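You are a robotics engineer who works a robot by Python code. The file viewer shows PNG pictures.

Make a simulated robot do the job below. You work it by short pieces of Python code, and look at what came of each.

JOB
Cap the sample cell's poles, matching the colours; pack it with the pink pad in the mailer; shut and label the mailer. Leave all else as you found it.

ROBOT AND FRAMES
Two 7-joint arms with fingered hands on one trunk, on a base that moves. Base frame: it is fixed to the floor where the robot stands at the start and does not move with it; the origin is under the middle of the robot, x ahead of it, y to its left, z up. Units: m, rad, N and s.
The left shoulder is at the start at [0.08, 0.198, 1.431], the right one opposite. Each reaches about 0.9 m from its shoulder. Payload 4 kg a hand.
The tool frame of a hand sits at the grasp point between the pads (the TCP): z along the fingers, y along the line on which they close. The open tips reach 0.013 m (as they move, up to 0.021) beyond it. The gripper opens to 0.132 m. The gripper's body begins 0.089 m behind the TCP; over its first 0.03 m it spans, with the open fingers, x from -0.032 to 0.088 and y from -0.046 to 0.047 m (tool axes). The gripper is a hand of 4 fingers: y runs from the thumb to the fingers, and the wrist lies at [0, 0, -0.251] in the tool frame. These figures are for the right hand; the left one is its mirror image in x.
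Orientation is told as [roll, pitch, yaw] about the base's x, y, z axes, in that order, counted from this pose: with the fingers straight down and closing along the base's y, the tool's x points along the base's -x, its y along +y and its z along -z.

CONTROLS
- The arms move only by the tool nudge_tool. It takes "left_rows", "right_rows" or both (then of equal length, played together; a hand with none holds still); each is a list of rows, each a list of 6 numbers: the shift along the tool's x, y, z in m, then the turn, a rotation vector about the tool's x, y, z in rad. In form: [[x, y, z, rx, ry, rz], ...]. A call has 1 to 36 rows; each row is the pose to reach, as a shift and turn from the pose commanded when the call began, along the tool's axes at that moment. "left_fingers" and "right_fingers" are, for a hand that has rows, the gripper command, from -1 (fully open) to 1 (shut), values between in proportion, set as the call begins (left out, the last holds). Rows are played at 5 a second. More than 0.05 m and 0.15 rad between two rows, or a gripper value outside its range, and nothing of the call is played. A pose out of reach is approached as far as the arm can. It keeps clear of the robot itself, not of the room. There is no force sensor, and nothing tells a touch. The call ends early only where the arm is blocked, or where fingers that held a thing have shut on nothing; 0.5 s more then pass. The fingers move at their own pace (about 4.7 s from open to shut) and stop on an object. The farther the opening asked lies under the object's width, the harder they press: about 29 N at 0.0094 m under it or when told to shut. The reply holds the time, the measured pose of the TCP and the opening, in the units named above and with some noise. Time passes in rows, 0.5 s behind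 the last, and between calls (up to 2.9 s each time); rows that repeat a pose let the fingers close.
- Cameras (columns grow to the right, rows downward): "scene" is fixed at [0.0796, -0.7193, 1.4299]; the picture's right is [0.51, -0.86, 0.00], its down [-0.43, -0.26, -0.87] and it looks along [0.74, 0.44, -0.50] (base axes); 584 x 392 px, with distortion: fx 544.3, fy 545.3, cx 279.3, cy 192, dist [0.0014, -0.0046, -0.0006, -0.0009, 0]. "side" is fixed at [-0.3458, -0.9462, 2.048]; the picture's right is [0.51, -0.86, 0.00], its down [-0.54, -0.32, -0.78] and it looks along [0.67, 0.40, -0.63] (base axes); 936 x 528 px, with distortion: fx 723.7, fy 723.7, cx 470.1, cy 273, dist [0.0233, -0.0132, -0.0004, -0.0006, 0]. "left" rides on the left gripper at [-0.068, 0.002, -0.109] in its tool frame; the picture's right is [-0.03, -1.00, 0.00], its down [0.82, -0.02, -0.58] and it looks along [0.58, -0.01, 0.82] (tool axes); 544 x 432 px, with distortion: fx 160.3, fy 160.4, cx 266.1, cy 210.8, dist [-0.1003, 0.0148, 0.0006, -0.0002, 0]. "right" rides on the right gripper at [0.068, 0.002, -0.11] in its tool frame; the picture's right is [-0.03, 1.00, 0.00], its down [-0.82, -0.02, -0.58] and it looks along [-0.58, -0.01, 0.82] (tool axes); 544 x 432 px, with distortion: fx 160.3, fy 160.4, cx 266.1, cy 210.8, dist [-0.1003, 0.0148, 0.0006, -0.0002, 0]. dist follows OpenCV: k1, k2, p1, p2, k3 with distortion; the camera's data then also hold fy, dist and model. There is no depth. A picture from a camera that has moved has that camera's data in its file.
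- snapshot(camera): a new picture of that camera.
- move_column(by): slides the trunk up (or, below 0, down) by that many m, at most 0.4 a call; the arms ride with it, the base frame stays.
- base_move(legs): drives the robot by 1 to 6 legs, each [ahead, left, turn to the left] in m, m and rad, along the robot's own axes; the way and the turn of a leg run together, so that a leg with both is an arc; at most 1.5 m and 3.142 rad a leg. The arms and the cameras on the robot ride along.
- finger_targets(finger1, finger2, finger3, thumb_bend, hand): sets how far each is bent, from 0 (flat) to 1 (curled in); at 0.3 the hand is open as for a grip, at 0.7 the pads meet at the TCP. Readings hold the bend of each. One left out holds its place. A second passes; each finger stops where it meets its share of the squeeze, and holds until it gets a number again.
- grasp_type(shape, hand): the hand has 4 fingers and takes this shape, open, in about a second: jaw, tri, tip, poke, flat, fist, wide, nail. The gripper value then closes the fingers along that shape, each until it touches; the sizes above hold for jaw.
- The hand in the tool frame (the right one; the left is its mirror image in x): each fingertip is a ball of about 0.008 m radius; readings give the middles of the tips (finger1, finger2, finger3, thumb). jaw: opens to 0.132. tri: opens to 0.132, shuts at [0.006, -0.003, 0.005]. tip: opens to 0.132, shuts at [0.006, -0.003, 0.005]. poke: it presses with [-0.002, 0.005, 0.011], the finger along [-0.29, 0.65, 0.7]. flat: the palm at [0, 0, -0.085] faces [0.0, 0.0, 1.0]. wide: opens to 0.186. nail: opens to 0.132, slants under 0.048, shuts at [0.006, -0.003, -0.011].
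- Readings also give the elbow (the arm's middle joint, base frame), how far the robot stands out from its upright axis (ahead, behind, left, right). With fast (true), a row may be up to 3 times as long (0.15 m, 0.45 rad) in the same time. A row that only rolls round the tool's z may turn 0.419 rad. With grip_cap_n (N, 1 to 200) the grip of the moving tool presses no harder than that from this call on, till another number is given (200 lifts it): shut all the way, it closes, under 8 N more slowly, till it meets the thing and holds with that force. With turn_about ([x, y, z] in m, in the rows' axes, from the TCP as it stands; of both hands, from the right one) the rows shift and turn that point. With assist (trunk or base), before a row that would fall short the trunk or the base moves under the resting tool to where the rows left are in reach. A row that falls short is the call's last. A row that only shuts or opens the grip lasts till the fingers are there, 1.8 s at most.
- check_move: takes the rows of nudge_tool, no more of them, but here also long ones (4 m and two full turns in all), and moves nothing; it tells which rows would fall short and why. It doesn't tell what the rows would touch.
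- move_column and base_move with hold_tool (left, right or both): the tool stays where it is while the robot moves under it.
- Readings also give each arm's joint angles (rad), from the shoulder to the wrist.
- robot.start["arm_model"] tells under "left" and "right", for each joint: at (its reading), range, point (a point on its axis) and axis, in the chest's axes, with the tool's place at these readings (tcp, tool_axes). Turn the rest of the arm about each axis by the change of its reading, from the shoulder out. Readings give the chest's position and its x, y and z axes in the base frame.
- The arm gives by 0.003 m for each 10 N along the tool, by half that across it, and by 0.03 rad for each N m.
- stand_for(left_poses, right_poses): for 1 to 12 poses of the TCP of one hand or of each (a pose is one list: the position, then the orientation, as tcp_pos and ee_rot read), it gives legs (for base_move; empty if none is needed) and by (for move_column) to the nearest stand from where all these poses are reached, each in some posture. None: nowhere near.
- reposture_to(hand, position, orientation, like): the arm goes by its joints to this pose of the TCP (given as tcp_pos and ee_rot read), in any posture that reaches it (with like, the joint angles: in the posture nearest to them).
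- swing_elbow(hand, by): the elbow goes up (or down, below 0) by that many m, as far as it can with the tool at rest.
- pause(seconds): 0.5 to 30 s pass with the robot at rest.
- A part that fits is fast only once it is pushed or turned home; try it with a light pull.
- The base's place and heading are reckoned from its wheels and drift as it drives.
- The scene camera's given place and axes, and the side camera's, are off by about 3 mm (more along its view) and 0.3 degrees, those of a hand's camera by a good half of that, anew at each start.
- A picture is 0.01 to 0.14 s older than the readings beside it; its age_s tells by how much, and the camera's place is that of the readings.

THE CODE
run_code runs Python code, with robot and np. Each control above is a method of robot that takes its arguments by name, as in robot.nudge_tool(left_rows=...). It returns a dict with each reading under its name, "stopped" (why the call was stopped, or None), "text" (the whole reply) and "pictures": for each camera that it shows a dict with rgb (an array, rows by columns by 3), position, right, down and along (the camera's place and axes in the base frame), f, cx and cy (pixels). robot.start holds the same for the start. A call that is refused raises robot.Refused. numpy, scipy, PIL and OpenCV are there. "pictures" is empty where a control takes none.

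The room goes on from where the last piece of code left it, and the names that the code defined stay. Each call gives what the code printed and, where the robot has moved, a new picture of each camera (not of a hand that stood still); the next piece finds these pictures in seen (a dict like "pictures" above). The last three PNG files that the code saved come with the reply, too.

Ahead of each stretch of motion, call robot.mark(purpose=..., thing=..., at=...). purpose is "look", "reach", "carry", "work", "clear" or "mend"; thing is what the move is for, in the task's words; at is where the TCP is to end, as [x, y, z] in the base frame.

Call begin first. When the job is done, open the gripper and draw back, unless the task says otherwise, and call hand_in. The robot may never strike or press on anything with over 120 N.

Request:
begin()

```text
The code runs in /workdir/runs/start0.
time: 0.0
left_tcp_pos: [0.5248, 0.0246, 0.9433]
left_ee_rot: [0.0, 0.001, -0.001]
left_gripper_width: 0.132
left_shape: jaw
left_bend: [0.3, 0.3, 0.3, 0.3]
left_fingertips: [[-0.0171, 0.0737, 0.0057], [0.018, 0.0746, 0.0051], [0.018, -0.0737, 0.0049], [-0.018, -0.0738, 0.0056]]
left_joint angles: [-0.37, 0.471, -0.079, 1.477, 2.243, 2.384, -2.1]
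left_elbow: [0.2414, 0.1362, 1.1398]
right_tcp_pos: [0.3268, -0.3224, 1.0034]
right_ee_rot: [-0.001, 0.002, -0.001]
right_gripper_width: 0.1321
right_shape: jaw
right_bend: [0.3, 0.3, 0.3, 0.3]
right_fingertips: [[0.0183, 0.0741, 0.0043], [-0.0184, 0.0747, 0.0046], [-0.0182, -0.0739, 0.0053], [0.0175, -0.074, 0.0052]]
right_joint angles: [0.469, -0.728, 1.096, 1.63, 2.032, 2.656, -0.009]
right_elbow: [0.0641, -0.1891, 1.1627]
trunk travel left (down, up): [-0.84, 0.0]
robot x, y, heading: [-0.0002, 0.0001, 0.002]
stands out: [0.62, 0.275, 0.285, 0.405]
chest position: [0.0027, -0.0015, 1.4313]
chest axes: [[1.0, 0.0, -0.0017], [0.0, 1.0, 0.0007], [0.0017, -0.0007, 1.0]]
at 0 s; pictures: scene, right, left, side
```

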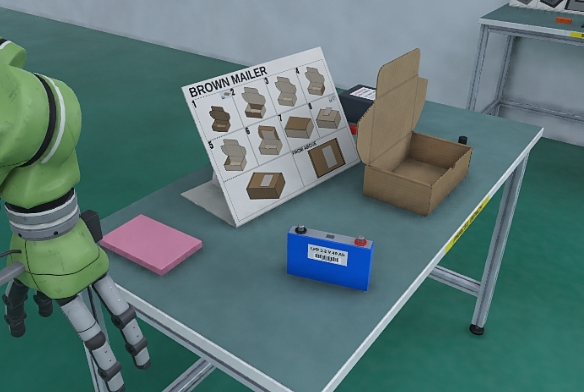

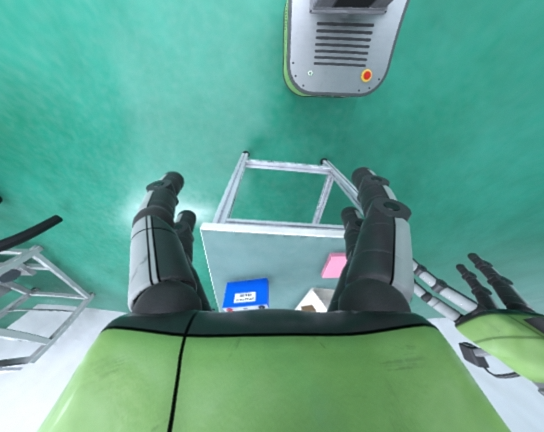

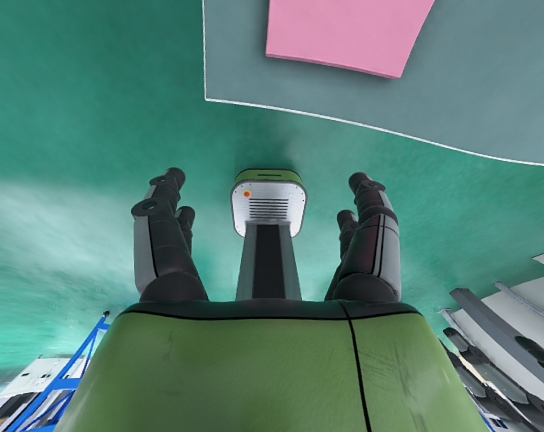

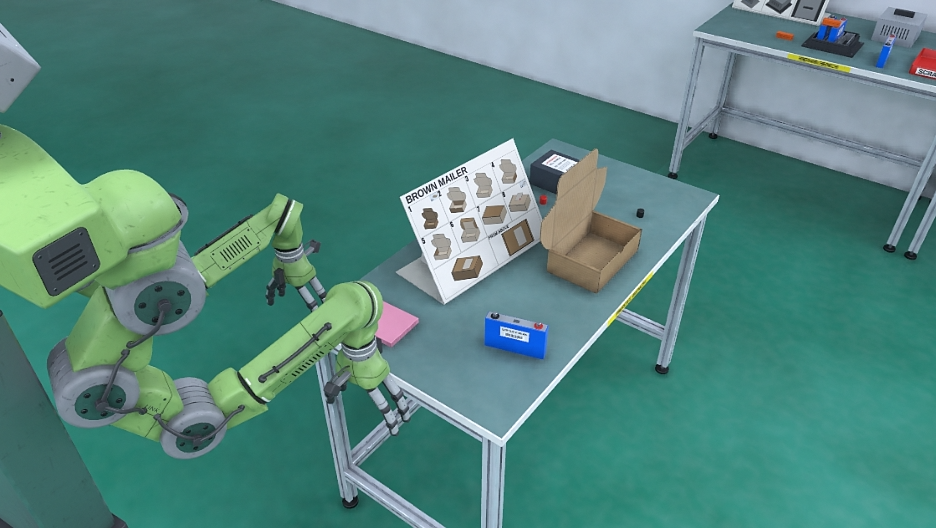

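```python
from PIL import Image
import cv2, os
print(robot.start.keys())
P=robot.start['pictures']
for k,v in P.items():
    print(k,{kk:(vv if kk!='rgb' else vv.shape) for kk,vv in v.items()})
def crop(img,x0,y0,x1,y1,s,name):
    Image.fromarray(img[y0:y1,x0:x1]).resize(((x1-x0)*s,(y1-y0)*s),Image.BICUBIC).save(name)
crop(P['scene']['rgb'],170,35,370,235,5,'a.png')
crop(P['side']['rgb'],380,120,680,380,4,'b.png')
crop(P['scene']['rgb'],270,35,490,300,4,'c.png')
print(robot.start['arm_model'])
print(os.listdir('.'))
print([m for m in dir(robot) if not m.startswith('_')])
```

```text
dict_keys(['stopped', 'text', 'time', 'left_tcp_pos', 'left_ee_rot', 'left_gripper_width', 'left_shape', 'left_bend', 'left_fingertips', 'left_joint angles', 'left_elbow', 'right_tcp_pos', 'right_ee_rot', 'right_gripper_width', 'right_shape', 'right_bend', 'right_fingertips', 'right_joint angles', 'right_elbow', 'trunk travel left (down, up)', 'robot x, y, heading', 'stands out', 'chest position', 'chest axes', 'pictures', 'arm_model'])
scene {'position': array([ 0.0796, -0.7193,  1.4299]), 'right': array([ 0.5129, -0.8584,  0.    ]), 'down': array([-0.4303, -0.2571, -0.8653]), 'along': array([ 0.7428,  0.4438, -0.5013]), 'f': 544.3, 'cx': 279.3, 'cy': 192.0, 'fy': 545.3, 'dist': array([ 0.0014, -0.0046, -0.0006, -0.0009,  0.    ]), 'model': 'radial', 'age_s': 0.061, 'rgb': (392, 584, 3)}
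right {'position': array([ 0.258 , -0.3216,  1.1115]), 'right': array([0.0257, 0.9997, 0.001 ]), 'down': array([ 0.8163, -0.0215,  0.5773]), 'along': array([ 0.5771, -0.0141, -0.8165]), 'f': 160.3, 'cx': 266.1, 'cy': 210.8, 'fy': 160.4, 'dist': array([-0.1003,  0.0148,  0.0006, -0.0002,  0.    ]), 'model': 'radial', 'age_s': 0.043, 'rgb': (432, 544, 3)}
left {'position': array([0.5935, 0.0249, 1.0525]), 'right': array([ 0.0255, -0.9997, -0.0013]), 'down': array([-0.815 , -0.0215,  0.5792]), 'along': array([-0.579 , -0.0136, -0.8152]), 'f': 160.3, 'cx': 266.1, 'cy': 210.8, 'fy': 160.4, 'dist': array([-0.1003,  0.0148,  0.0006, -0.0002,  0.    ]), 'model': 'radial', 'age_s': 0.052, 'rgb': (432, 544, 3)}
side {'position': array([-0.3458, -0.9462,  2.048 ]), 'right': array([ 0.5107, -0.8598,  0.    ]), 'down': array([-0.5414, -0.3215, -0.7769]), 'along': array([ 0.668 ,  0.3967, -0.6296]), 'f': 723.7, 'cx': 470.1, 'cy': 273.0, 'fy': 723.7, 'dist': array([ 0.0233, -0.0132, -0.0004, -0.0006,  0.    ]), 'model': 'radial', 'age_s': 0.081, 'rgb': (528, 936, 3)}
{'left': {'at': [-0.37018, 0.47106, -0.07837, 1.47707, 2.2431, 2.38325, -2.09911], 'range': [[-1.8675, 1.8675], [-1.15192, 2.16421], [-0.45379, 1.65806], [0.03491, 2.56563], [-2.86234, 2.86234], [-2.86234, 2.86234], [-3.00197, 3.00197]], 'point': [[0.0773, 0.1986, 0.1002], [0.0775, 0.1985, 0.0001], [0.1488, 0.1708, -0.1494], [0.24, 0.1354, -0.2905], [0.3369, 0.0978, -0.296], [0.5216, 0.0262, -0.2345], [0.5218, 0.0261, -0.3045]], 'axis': [[-0.0017, 0.0007, 1.0], [-0.3618, -0.9323, 0.0], [-0.3618, -0.9323, 0.0], [-0.3618, -0.9323, 0.0], [-0.8904, 0.3455, -0.2965], [-0.4375, 0.7482, 0.4988], [-0.0023, 0.0006, 1.0]], 'slides': [False, False, False, False, False, False, False], 'tcp': [0.5222, 0.026, -0.4858], 'tool_axes': [[-1.0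, 0.0002, -0.0023], [0.0002, 1.0, -0.0005], [0.0023, -0.0006, -1.0]]}, 'right': {'at': [0.46949, -0.72833, 1.09572, 1.62996, 2.03156, 2.65552, -0.00908], 'range': [[-1.8675, 1.8675], [-1.15192, 2.16421], [-0.45379, 1.65806], [0.03491, 2.56563], [-2.86234, 2.86234], [-2.86234, 2.86234], [-3.00197, 3.00197]], 'point': [[0.0773, -0.1965, 0.1005], [0.0775, -0.1966, 0.0004], [-0.022, -0.1461, -0.1251], [0.062, -0.1887, -0.2687], [0.1546, -0.2356, -0.261], [0.3229, -0.321, -0.1748], [0.3231, -0.3211, -0.2448]], 'axis': [[0.0017, -0.0007, -1.0], [-0.4525, -0.8918, -0.0002], [-0.4525, -0.8918, -0.0002], [-0.4525, -0.8918, -0.0002], [0.8112, -0.4117, 0.4154], [0.8673, -0.0083, -0.4977], [0.0028, -0.0007, -1.0]], 'slides': [False, False, False, False, False, False, False], 'tcp': [0.3236, -0.3212, -0.4261], 'tool_axes': [[-1.0, 0.0001, -0.0028], [0.0001, 1.0, -0.0007], [0.0028, -0.0007, -1.0]]}}
['now.json', '.link', '.new', 'a.png', '.mark', 'c.png', '.shown', 'printed.txt', 'pics', 'b.png']
['Refused', 'start']
at 0 s; pictures: a.png, b.png, c.png
```

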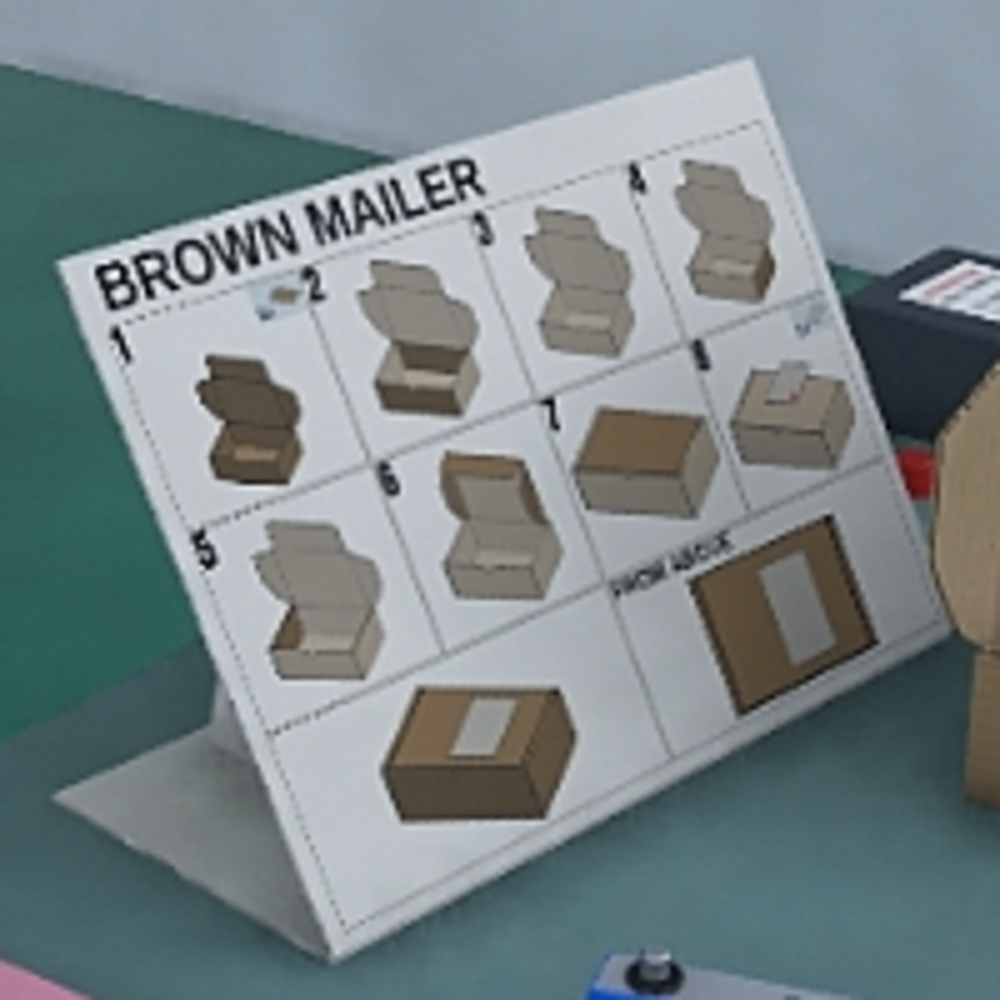

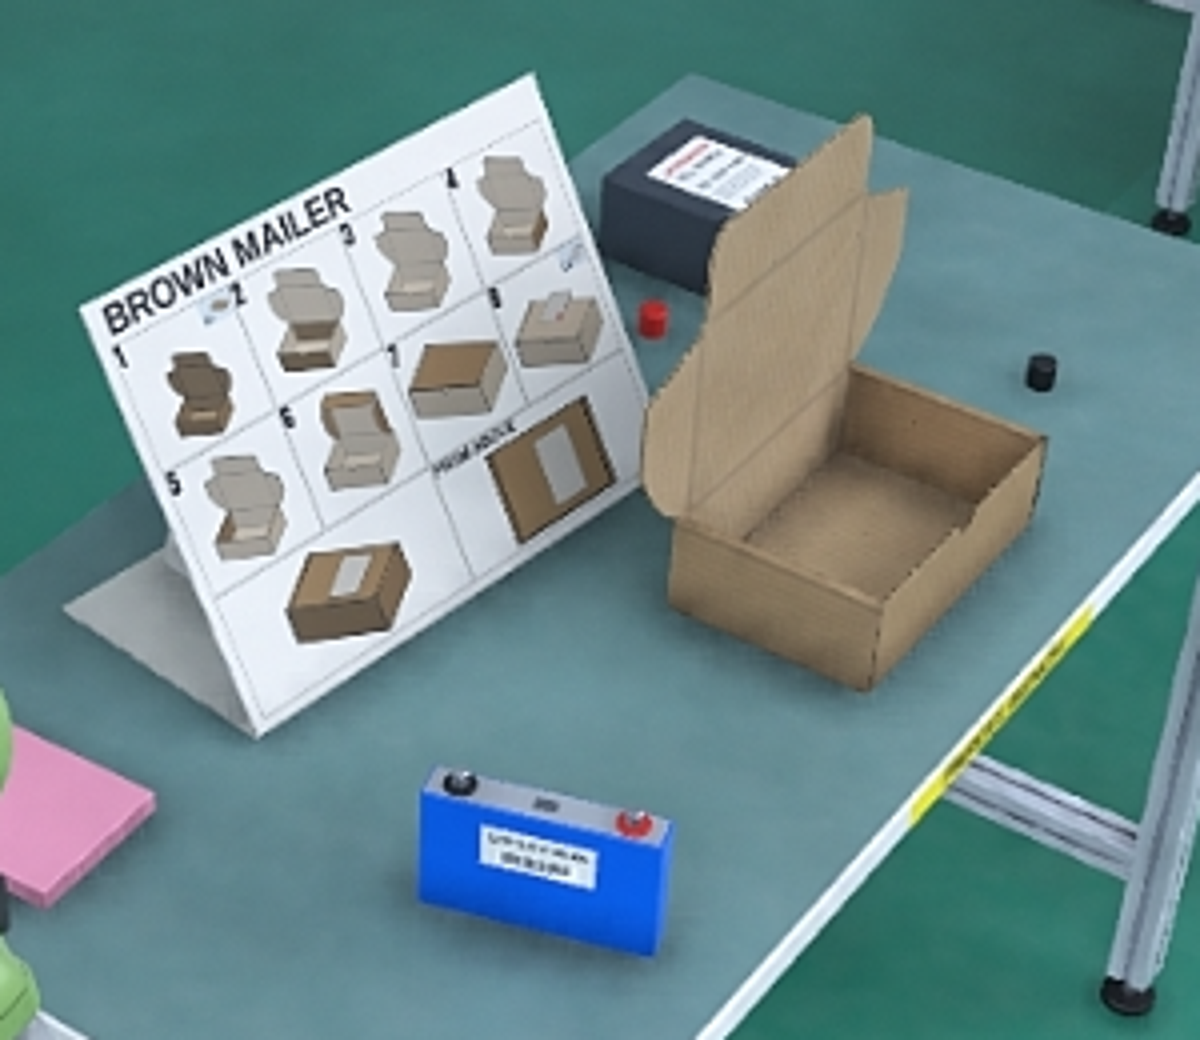

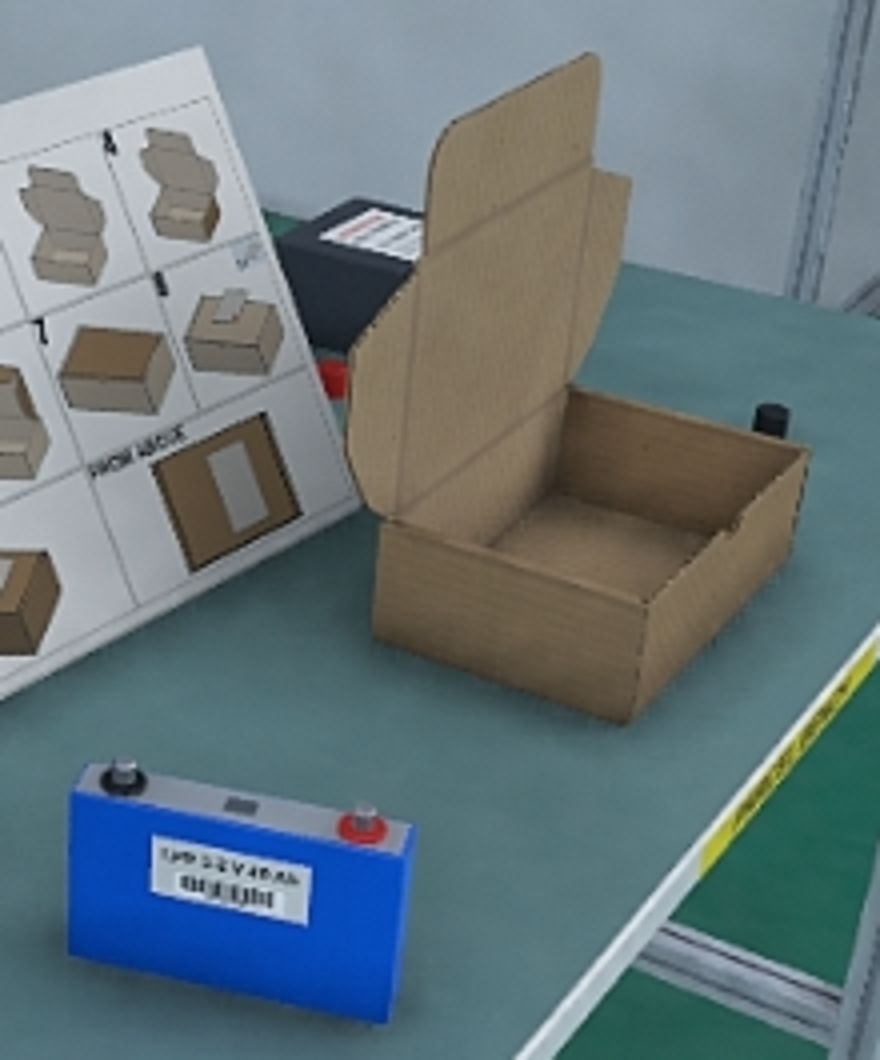

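```python
from scipy.spatial.transform import Rotation as Rot
from PIL import ImageDraw
def avg(cam,n=6):
    ps=[robot.snapshot(camera=cam)['pictures'][cam] for i in range(n)]
    p=dict(ps[-1]); p['rgb']=np.clip(np.mean([q['rgb'].astype(float) for q in ps],0),0,255).round().astype(np.uint8)
    for k in ['position','right','down','along']:
        p[k]=np.mean([q[k] for q in ps],0)
    return p
def KD(c): return np.array([[c['f'],0,c['cx']],[0,c['fy'],c['cy']],[0,0,1.]]),np.array(c['dist'],float)
def Rc(c):
    R=np.array([c['right'],c['down'],c['along']],float); u,s,vt=np.linalg.svd(R); return u@vt
def proj(c,X):
    X=np.atleast_2d(np.array(X,float)); K,D=KD(c)
    Xc=(X-c['position'])@Rc(c).T
    return cv2.projectPoints(Xc,np.zeros(3),np.zeros(3),K,D)[0][:,0]
def ray(c,uv):
    K,D=KD(c)
    p=cv2.undistortPointsIter(np.array([[uv]],float),K,D,None,None,(3,200,1e-10))[0,0]
    d=Rc(c).T@np.array([p[0],p[1],1]); return np.array(c['position'],float),d/np.linalg.norm(d)
def onz(c,uv,z):
    o,d=ray(c,uv); return o+d*(z-o[2])/d[2]
def tri(obs):
    A=np.zeros((3,3));b=np.zeros(3)
    for c,uv in obs:
        o,d=ray(c,uv);M=np.eye(3)-np.outer(d,d);A+=M;b+=M@o
    X=np.linalg.solve(A,b); return X,[np.round(proj(c,X)[0]-uv,1) for c,uv in obs]
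def zoom(c,x0,y0,x1,y1,s,name,pts=None,grid=10,gain=1,lines=None):
    img=c['rgb'] if isinstance(c,dict) else c
    sub=np.clip(img[y0:y1,x0:x1].astype(float)*gain,0,255).astype(np.uint8)
    im=Image.fromarray(sub).resize((int((x1-x0)*s),int((y1-y0)*s)),Image.LANCZOS)
    d=ImageDraw.Draw(im)
    if grid:
        for x in range((x0//grid+1)*grid,x1,grid):
            X=(x-x0+.5)*s; d.line([X,0,X,8],fill='yellow'); d.text((X+2,8),str(x),fill='yellow')
        for y in range((y0//grid+1)*grid,y1,grid):
            Y=(y-y0+.5)*s; d.line([0,Y,8,Y],fill='yellow'); d.text((10,Y-5),str(y),fill='yellow')
    T=lambda p:((p[0]-x0+.5)*s,(p[1]-y0+.5)*s)
    if pts is not None:
        for p in proj(c,pts):
            X,Y=T(p); d.ellipse([X-3,Y-3,X+3,Y+3],outline='magenta')
    if lines is not None:
        for a,b in lines:
            pp=proj(c,np.linspace(a,b,12)); d.line([T(p) for p in pp],fill='cyan')
    im.save(name)
np.set_printoptions(precision=4,suppress=True,linewidth=160)
S0=avg('scene',8); D0=avg('side',8)
zoom(S0,275,215,385,300,10,'a.png')
zoom(D0,475,300,560,370,12,'b.png')
zoom(D0,520,130,660,300,7,'c.png')
print(robot.snapshot(camera='scene')['time'])
```

```text
Traceback (most recent call last):
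  File "code2", line 51, in <module>
    print(robot.snapshot(camera='scene')['time'])
          ~~~~~~~~~~~~~~~~~~~~~~~~~~~~~~^^^^^^^^
KeyError: 'time'
at 0 s; pictures: a.png, b.png, c.png
```

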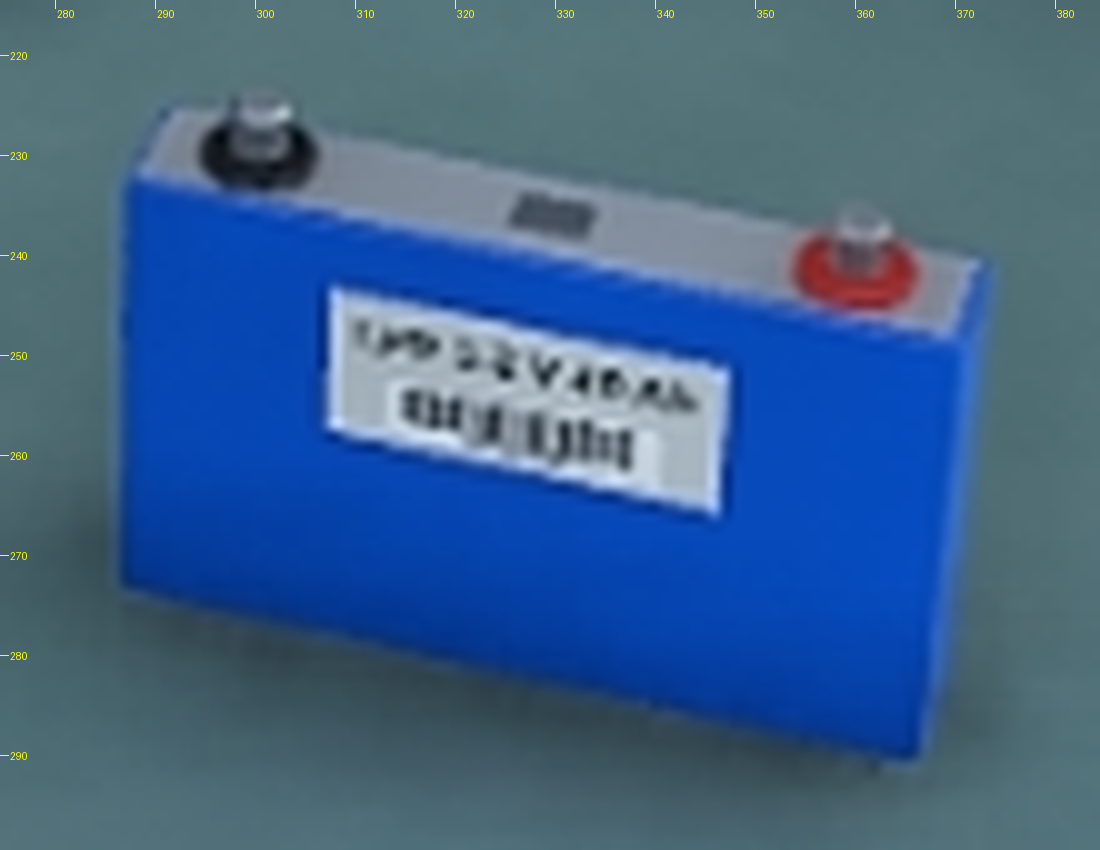

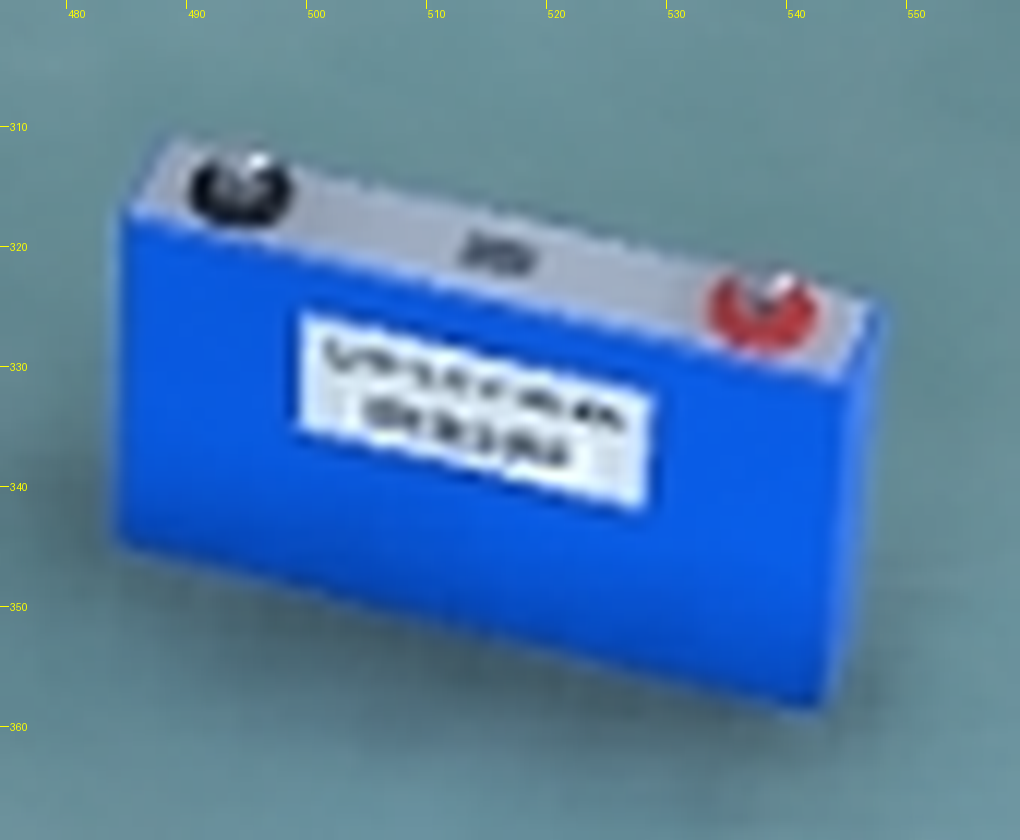

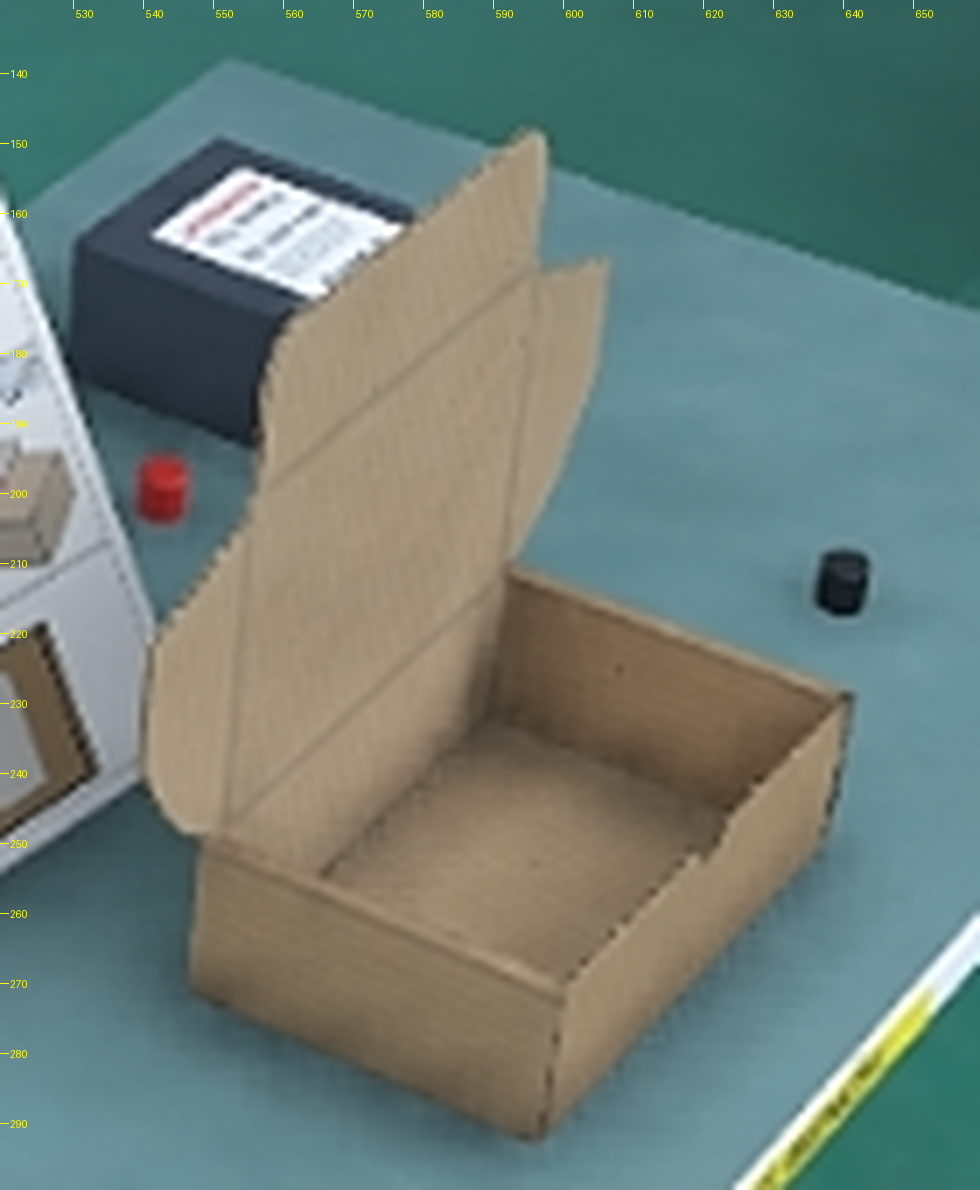

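```python
zoom(S0,330,40,490,230,6,'a.png')
zoom(S0,90,190,240,290,7,'b.png')
zoom(D0,350,260,530,460,5,'c.png')
def T2(n,a,b):
    X,e=tri([(S0,a),(D0,b)]); print(n,X,e); return X
T2('cell FL top',(287,232.2),(484.7,317.2))
T2('cell FR top',(370,248.6),(544.8,331.5))
T2('cell FL bot',(286.5,273.2),(484.2,344.8))
T2('cell FR bot',(366.3,290.7),(542.8,358.8))
T2('black',(300.3,230),(494.5,315.3))
T2('red',(360,241.6),(538,325.4))
T2('box top FL',(431.2,185.5),(599.8,271.3))
T2('box top FR',(472,147),(641.3,228.5))
T2('box bot FL',(427,215.5),(597,292))
T2('blackcap top',(462.5,137.5),(640,210))
```

```text
cell FL top [ 0.7317 -0.3451  0.9171] [array([ 0.2, -0. ]), array([-0.1,  0. ])]
cell FR top [ 0.7624 -0.4825  0.9146] [array([1.1, 0.5]), array([-0.8, -0.4])]
cell FL bot [ 0.7188 -0.3522  0.8425] [array([ 0.2, -0. ]), array([-0.1,  0. ])]
cell FR bot [ 0.7607 -0.4843  0.8294] [array([1.1, 0.6]), array([-0.8, -0.5])]
black [ 0.7489 -0.3611  0.9171] [array([0.3, 0. ]), array([-0.2, -0. ])]
red [ 0.7729 -0.4604  0.9141] [array([1. , 0.4]), array([-0.7, -0.3])]
box top FL [ 1.0581 -0.4944  0.8901] [array([1.2, 0.6]), array([-0.9, -0.5])]
box top FR [ 1.3029 -0.5164  0.8814] [array([0.8, 0.5]), array([-0.7, -0.4])]
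box bot FL [ 1.0658 -0.4932  0.8141] [array([0.8, 0.5]), array([-0.6, -0.4])]
blackcap top [ 1.4631 -0.4609  0.8306] [array([0.7, 0.4]), array([-0.6, -0.4])]
at 0 s; pictures: a.png, b.png, c.png
```

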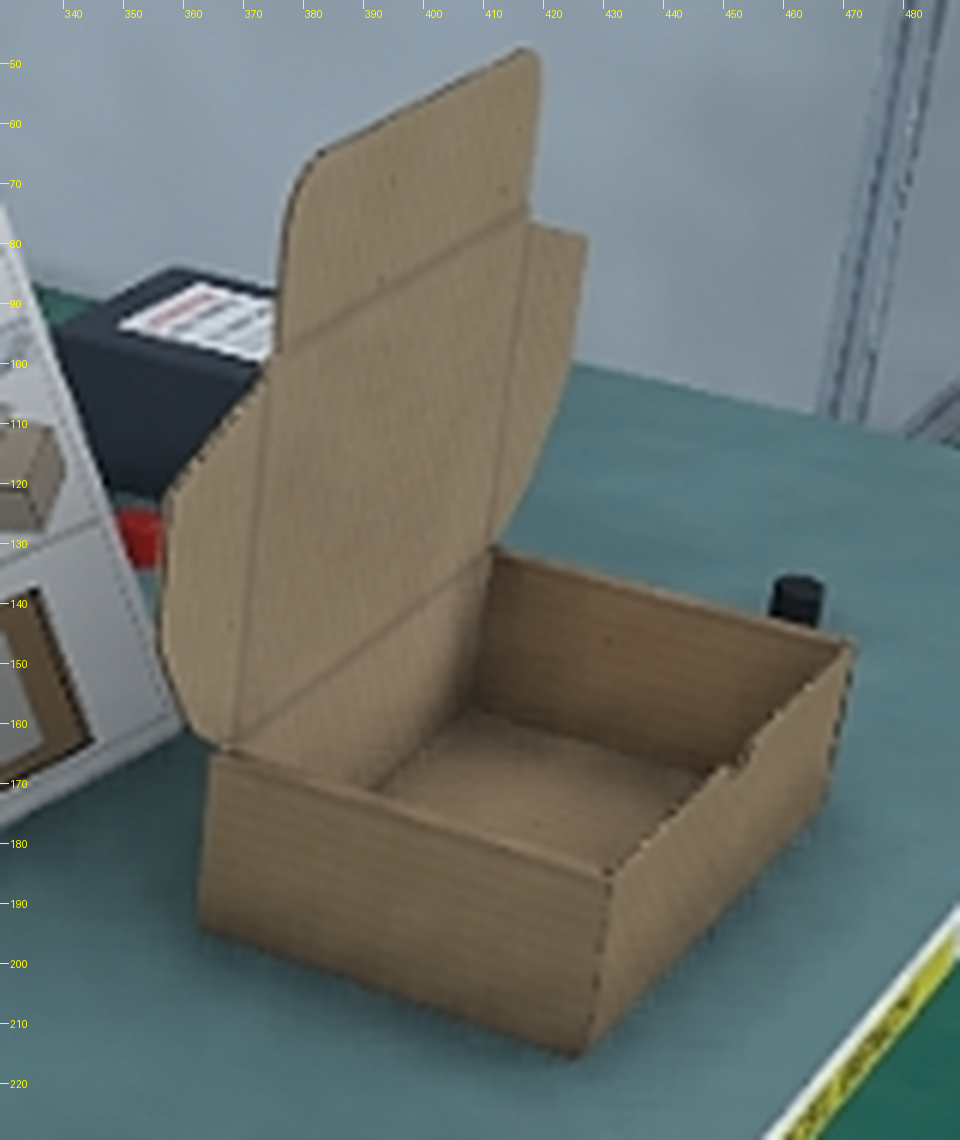

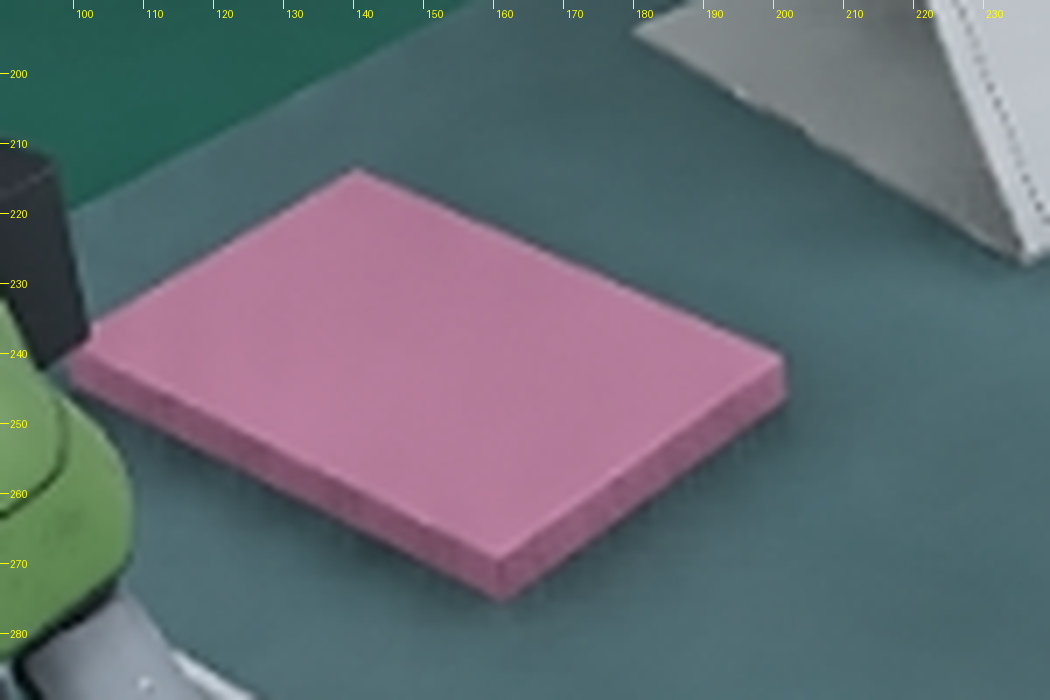

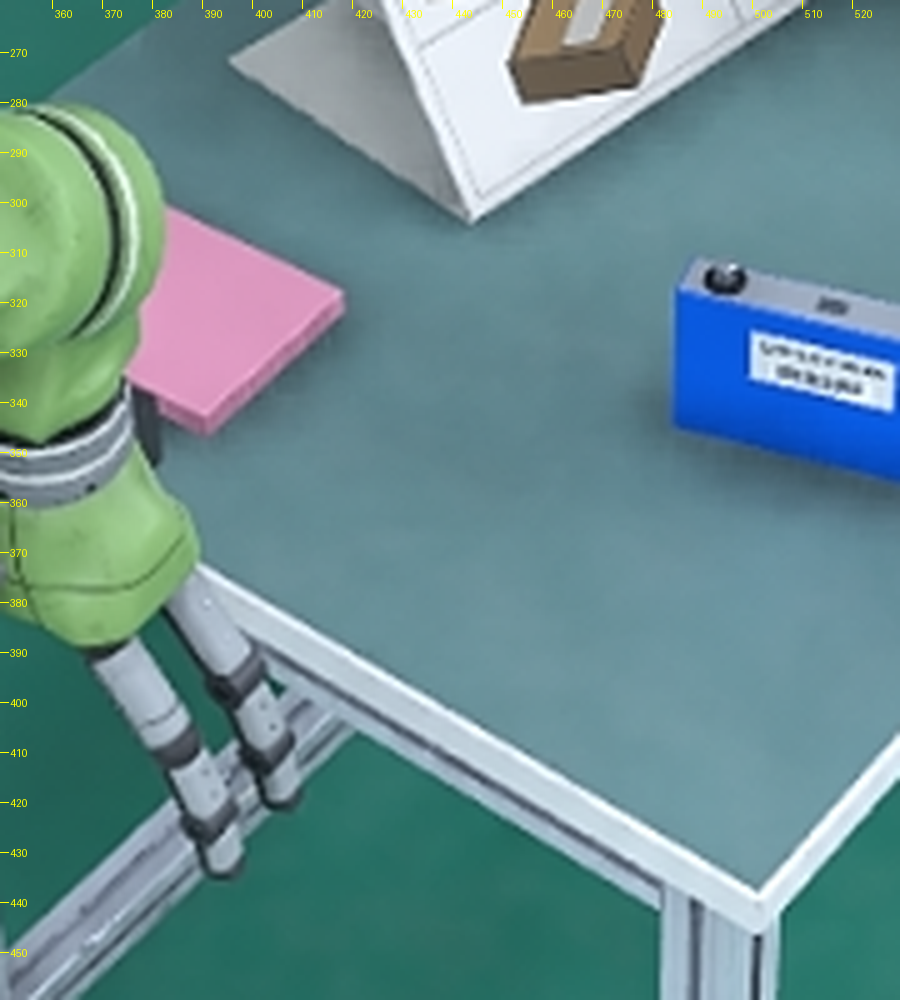

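```python
L0=avg('left',6);R0=avg('right',6)
zoom(L0,190,0,450,130,4,'a.png')
zoom(R0,190,205,360,320,6,'b.png')
zoom(D0,640,160,740,260,8,'c.png')
```

```text
at 0 s; pictures: a.png, b.png, c.png
```

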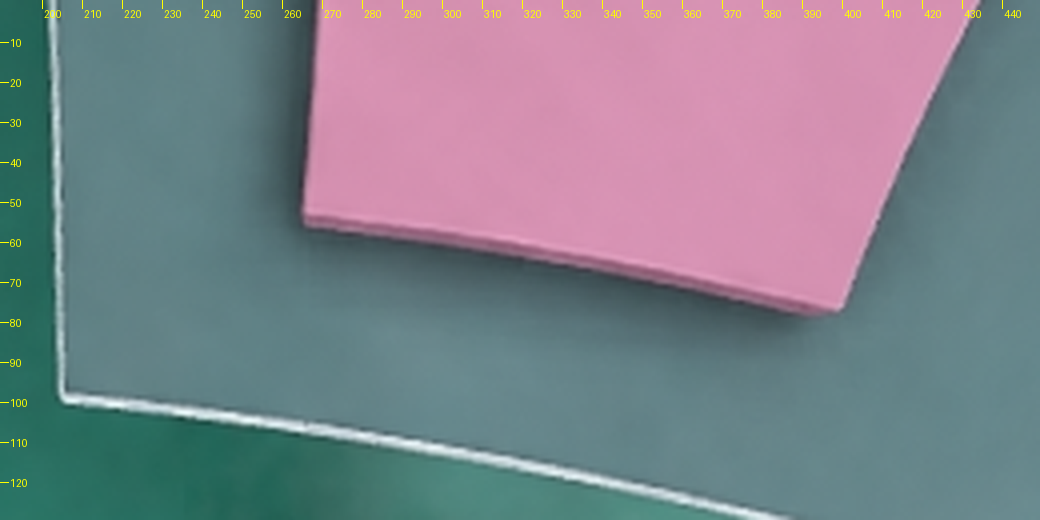

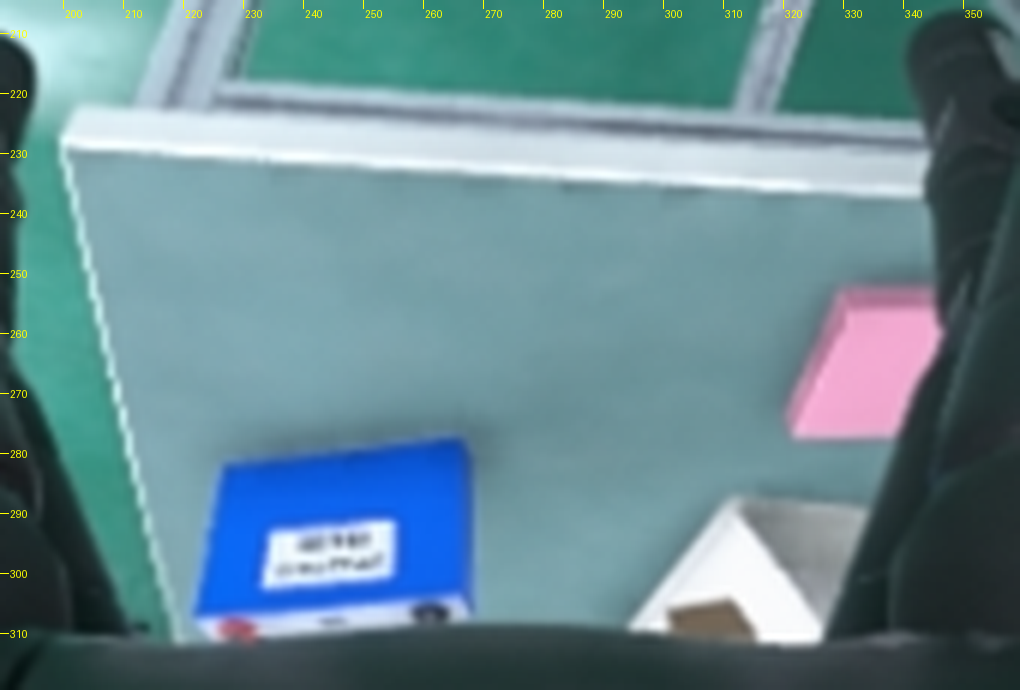

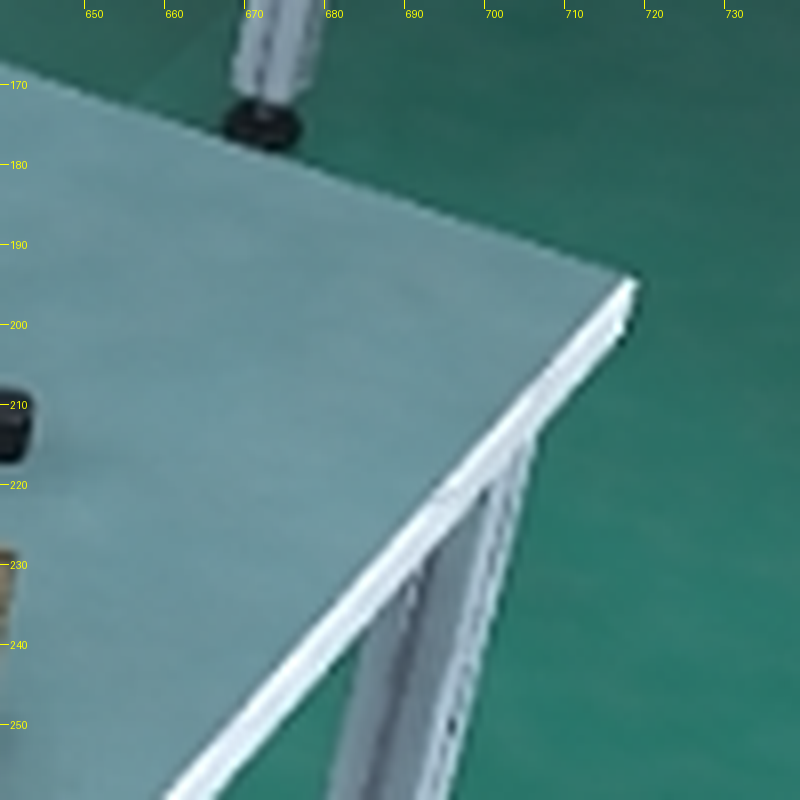

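```python
print('pad near top',tri([(S0,(160.6,268.8)),(L0,(400,76.3)),(D0,(390.5,343)),(R0,(330.5,255.5))]))
print('pad near top S,L',tri([(S0,(160.6,268.8)),(L0,(400,76.3))]))
print('pad near top D,L',tri([(D0,(390.5,343)),(L0,(400,76.3))]))
print('pad near top R,L',tri([(R0,(330.5,255.5)),(L0,(400,76.3))]))
print('pad near bot',tri([(S0,(161.3,275.6)),(L0,(392,78.5)),(D0,(391,346.7)),(R0,(329,252.5))]))
print('pad left top',tri([(S0,(98.5,238.2)),(L0,(265.3,52.6))]))
print('table corner',tri([(D0,(501.2,439)),(R0,(199.7,228.6))]))
print('cell bl',tri([(S0,(286.5,273.2)),(D0,(484.2,344.8)),(R0,(266.5,277.3))]))
print('cell br',tri([(S0,(366.3,290.7)),(D0,(542.8,358.8)),(R0,(226.5,282))]))
for z in (0.82,0.83):
  print(z)
  for n,c,uv in [('tc near',D0,(501.2,439)),('tc far',D0,(718.7,194.5)),('tc farleft',D0,(552.5,137.7)),('tc nearleft',L0,(205,99.5)),
    ('boxFL',D0,(597,292.3)),('boxFL',S0,(426.5,215.5)),('boxBL',D0,(546.8,270.5)),('boxBL',S0,(362.7,193.7)),('boxFR',D0,(637.5,249.5)),('boxFR',S0,(467.3,173.3)),
    ('redcap',D0,(542.6,202)),('blackcap',D0,(639.6,215.3)),('board L',D0,(444,304)),('board L',S0,(236,227.3)),('board back',D0,(395.3,271.5)),('board R',S0,(360.5,161)),
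    ('disp',D0,(529,183)),('disp2',D0,(556,193.5)),('cellL',S0,(286.5,273.2)),('cellL',D0,(484.2,344.8)),('cellR',S0,(366.3,290.7)),('cellR',D0,(542.8,358.8))]:
    print(' ',n,onz(c,uv,z))
```

```text
pad near top (array([ 0.6346, -0.1404,  0.8163]), [array([0.3, 3.2]), array([ 0.5, -0. ]), array([ 0.1, -0.9]), array([0.9, 1. ])])
pad near top S,L (array([ 0.6353, -0.1378,  0.8206]), [array([-0.8,  0.6]), array([ 1.3, -1.4])])
pad near top D,L (array([ 0.6343, -0.1407,  0.8143]), [array([ 0.2, -0.2]), array([-0.4,  0.4])])
pad near top R,L (array([ 0.635 , -0.1421,  0.8126]), [array([-0. ,  0.1]), array([-0.2,  0.2])])
pad near bot (array([ 0.6344, -0.1406,  0.803 ]), [array([0.4, 2.3]), array([ 1.5, -0.8]), array([-0.1, -0.5]), array([1. , 0.4])])
pad left top (array([0.6441, 0.0268, 0.8237]), [array([-0.5,  0.2]), array([ 0.5, -1. ])])
table corner (array([ 0.5303, -0.5035,  0.7992]), [array([ 0.1, -0.4]), array([-0.1, -0.4])])
cell bl (array([ 0.7536, -0.3323,  0.8055]), [array([0.2, 2.2]), array([-0.3, -0.8]), array([0.1, 0.6])])
cell br (array([ 0.7842, -0.4754,  0.8047]), [array([0.5, 2.2]), array([-0.4, -0.7]), array([0.1, 0.7])])
0.82
  tc near [ 0.5145 -0.5112  0.82  ]
  tc far [ 1.6833 -0.6383  0.82  ]
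  tc farleft [ 1.7504 -0.0365  0.82  ]
  tc nearleft [0.5965 0.1014 0.82  ]
  boxFL [ 1.0572 -0.4979  0.82  ]
  boxFL [ 1.0568 -0.4924  0.82  ]
  boxBL [ 1.0722 -0.3454  0.82  ]
  boxBL [ 1.072  -0.3424  0.82  ]
  boxFR [ 1.2867 -0.5227  0.82  ]
  boxFR [ 1.2884 -0.5177  0.82  ]
  redcap [ 1.3676 -0.1871  0.82  ]
  blackcap [ 1.4505 -0.4679  0.82  ]
  board L [ 0.8145 -0.1794  0.82  ]
  board L [ 0.8174 -0.1771  0.82  ]
  board back [0.8594 0.0045 0.82  ]
  board R [ 1.2179 -0.2737  0.82  ]
  disp [ 1.4437 -0.1014  0.82  ]
  disp2 [ 1.4319 -0.2017  0.82  ]
  cellL [ 0.7431 -0.3378  0.82  ]
  cellL [ 0.7389 -0.3414  0.82  ]
  cellR [ 0.7719 -0.4784  0.82  ]
  cellR [ 0.7689 -0.4829  0.82  ]
0.83
  tc near [ 0.5075 -0.5147  0.83  ]
  tc far [ 1.6668 -0.6408  0.83  ]
  tc farleft [ 1.7334 -0.0439  0.83  ]
  tc nearleft [0.5963 0.0981 0.83  ]
  boxFL [ 1.0458 -0.5015  0.83  ]
  boxFL [ 1.0408 -0.4961  0.83  ]
  boxBL [ 1.0607 -0.3503  0.83  ]
  boxBL [ 1.0557 -0.3486  0.83  ]
  boxFR [ 1.2734 -0.5262  0.83  ]
  boxFR [ 1.2686 -0.521   0.83  ]
  redcap [ 1.3536 -0.1932  0.83  ]
  blackcap [ 1.4359 -0.4718  0.83  ]
  board L [ 0.8051 -0.1856  0.83  ]
  board L [ 0.8053 -0.186   0.83  ]
  board back [ 0.8495 -0.0032  0.83  ]
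  board R [ 1.1993 -0.281   0.83  ]
  disp [ 1.4291 -0.1083  0.83  ]
  disp2 [ 1.4174 -0.2078  0.83  ]
  cellL [ 0.7322 -0.3441  0.83  ]
  cellL [ 0.73   -0.3463  0.83  ]
  cellR [ 0.7606 -0.4823  0.83  ]
  cellR [ 0.7598 -0.4867  0.83  ]
at 0 s; pictures: none, as the robot has not moved
```

```python
zoom(R0,0,120,200,432,4,'a.png',grid=20)
def ortho(c,x0,x1,y0,y1,z,res,name=None,frame=None):
    xs=np.arange(x0,x1,res);ys=np.arange(y1,y0,-res)
    X,Y=np.meshgrid(xs,ys);Pw=np.stack([X.ravel(),Y.ravel(),np.full(X.size,z)],1)
    if frame is not None: Pw=Pw@frame[0].T+frame[1]
    Xc=(Pw-c['position'])@Rc(c).T
    uv=proj(c,Pw); bad=(Xc[:,2]<=0.01)|(np.hypot(Xc[:,0],Xc[:,1])>2.6*Xc[:,2]); uv[bad]=-10
    m=uv.reshape(X.shape+(2,)).astype(np.float32)
    im=cv2.remap(c['rgb'],m[...,0],m[...,1],cv2.INTER_CUBIC)
    im=Image.fromarray(im); d=ImageDraw.Draw(im)
    st=[s for s in (0.005,0.01,0.02,0.05,0.1,0.2,0.5,1) if s/res>=55][0]
    for x in np.arange(np.ceil(x0/st)*st,x1,st): d.line([(x-x0)/res,0,(x-x0)/res,8],fill='yellow'); d.text(((x-x0)/res+2,8),'%.3f'%x,fill='yellow')
    for y in np.arange(np.ceil(y0/st)*st,y1,st): d.line([0,(y1-y)/res,8,(y1-y)/res],fill='yellow'); d.text((10,(y1-y)/res-5),'%.3f'%y,fill='yellow')
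    if name: im.save(name)
    return im
ortho(R0,-1.5,3.5,-4,1,0,0.005,'b.png')
ortho(D0,-0.5,4.5,-3,2,0,0.005,'c.png')
```

```text
at 0 s; pictures: a.png, b.png, c.png
```

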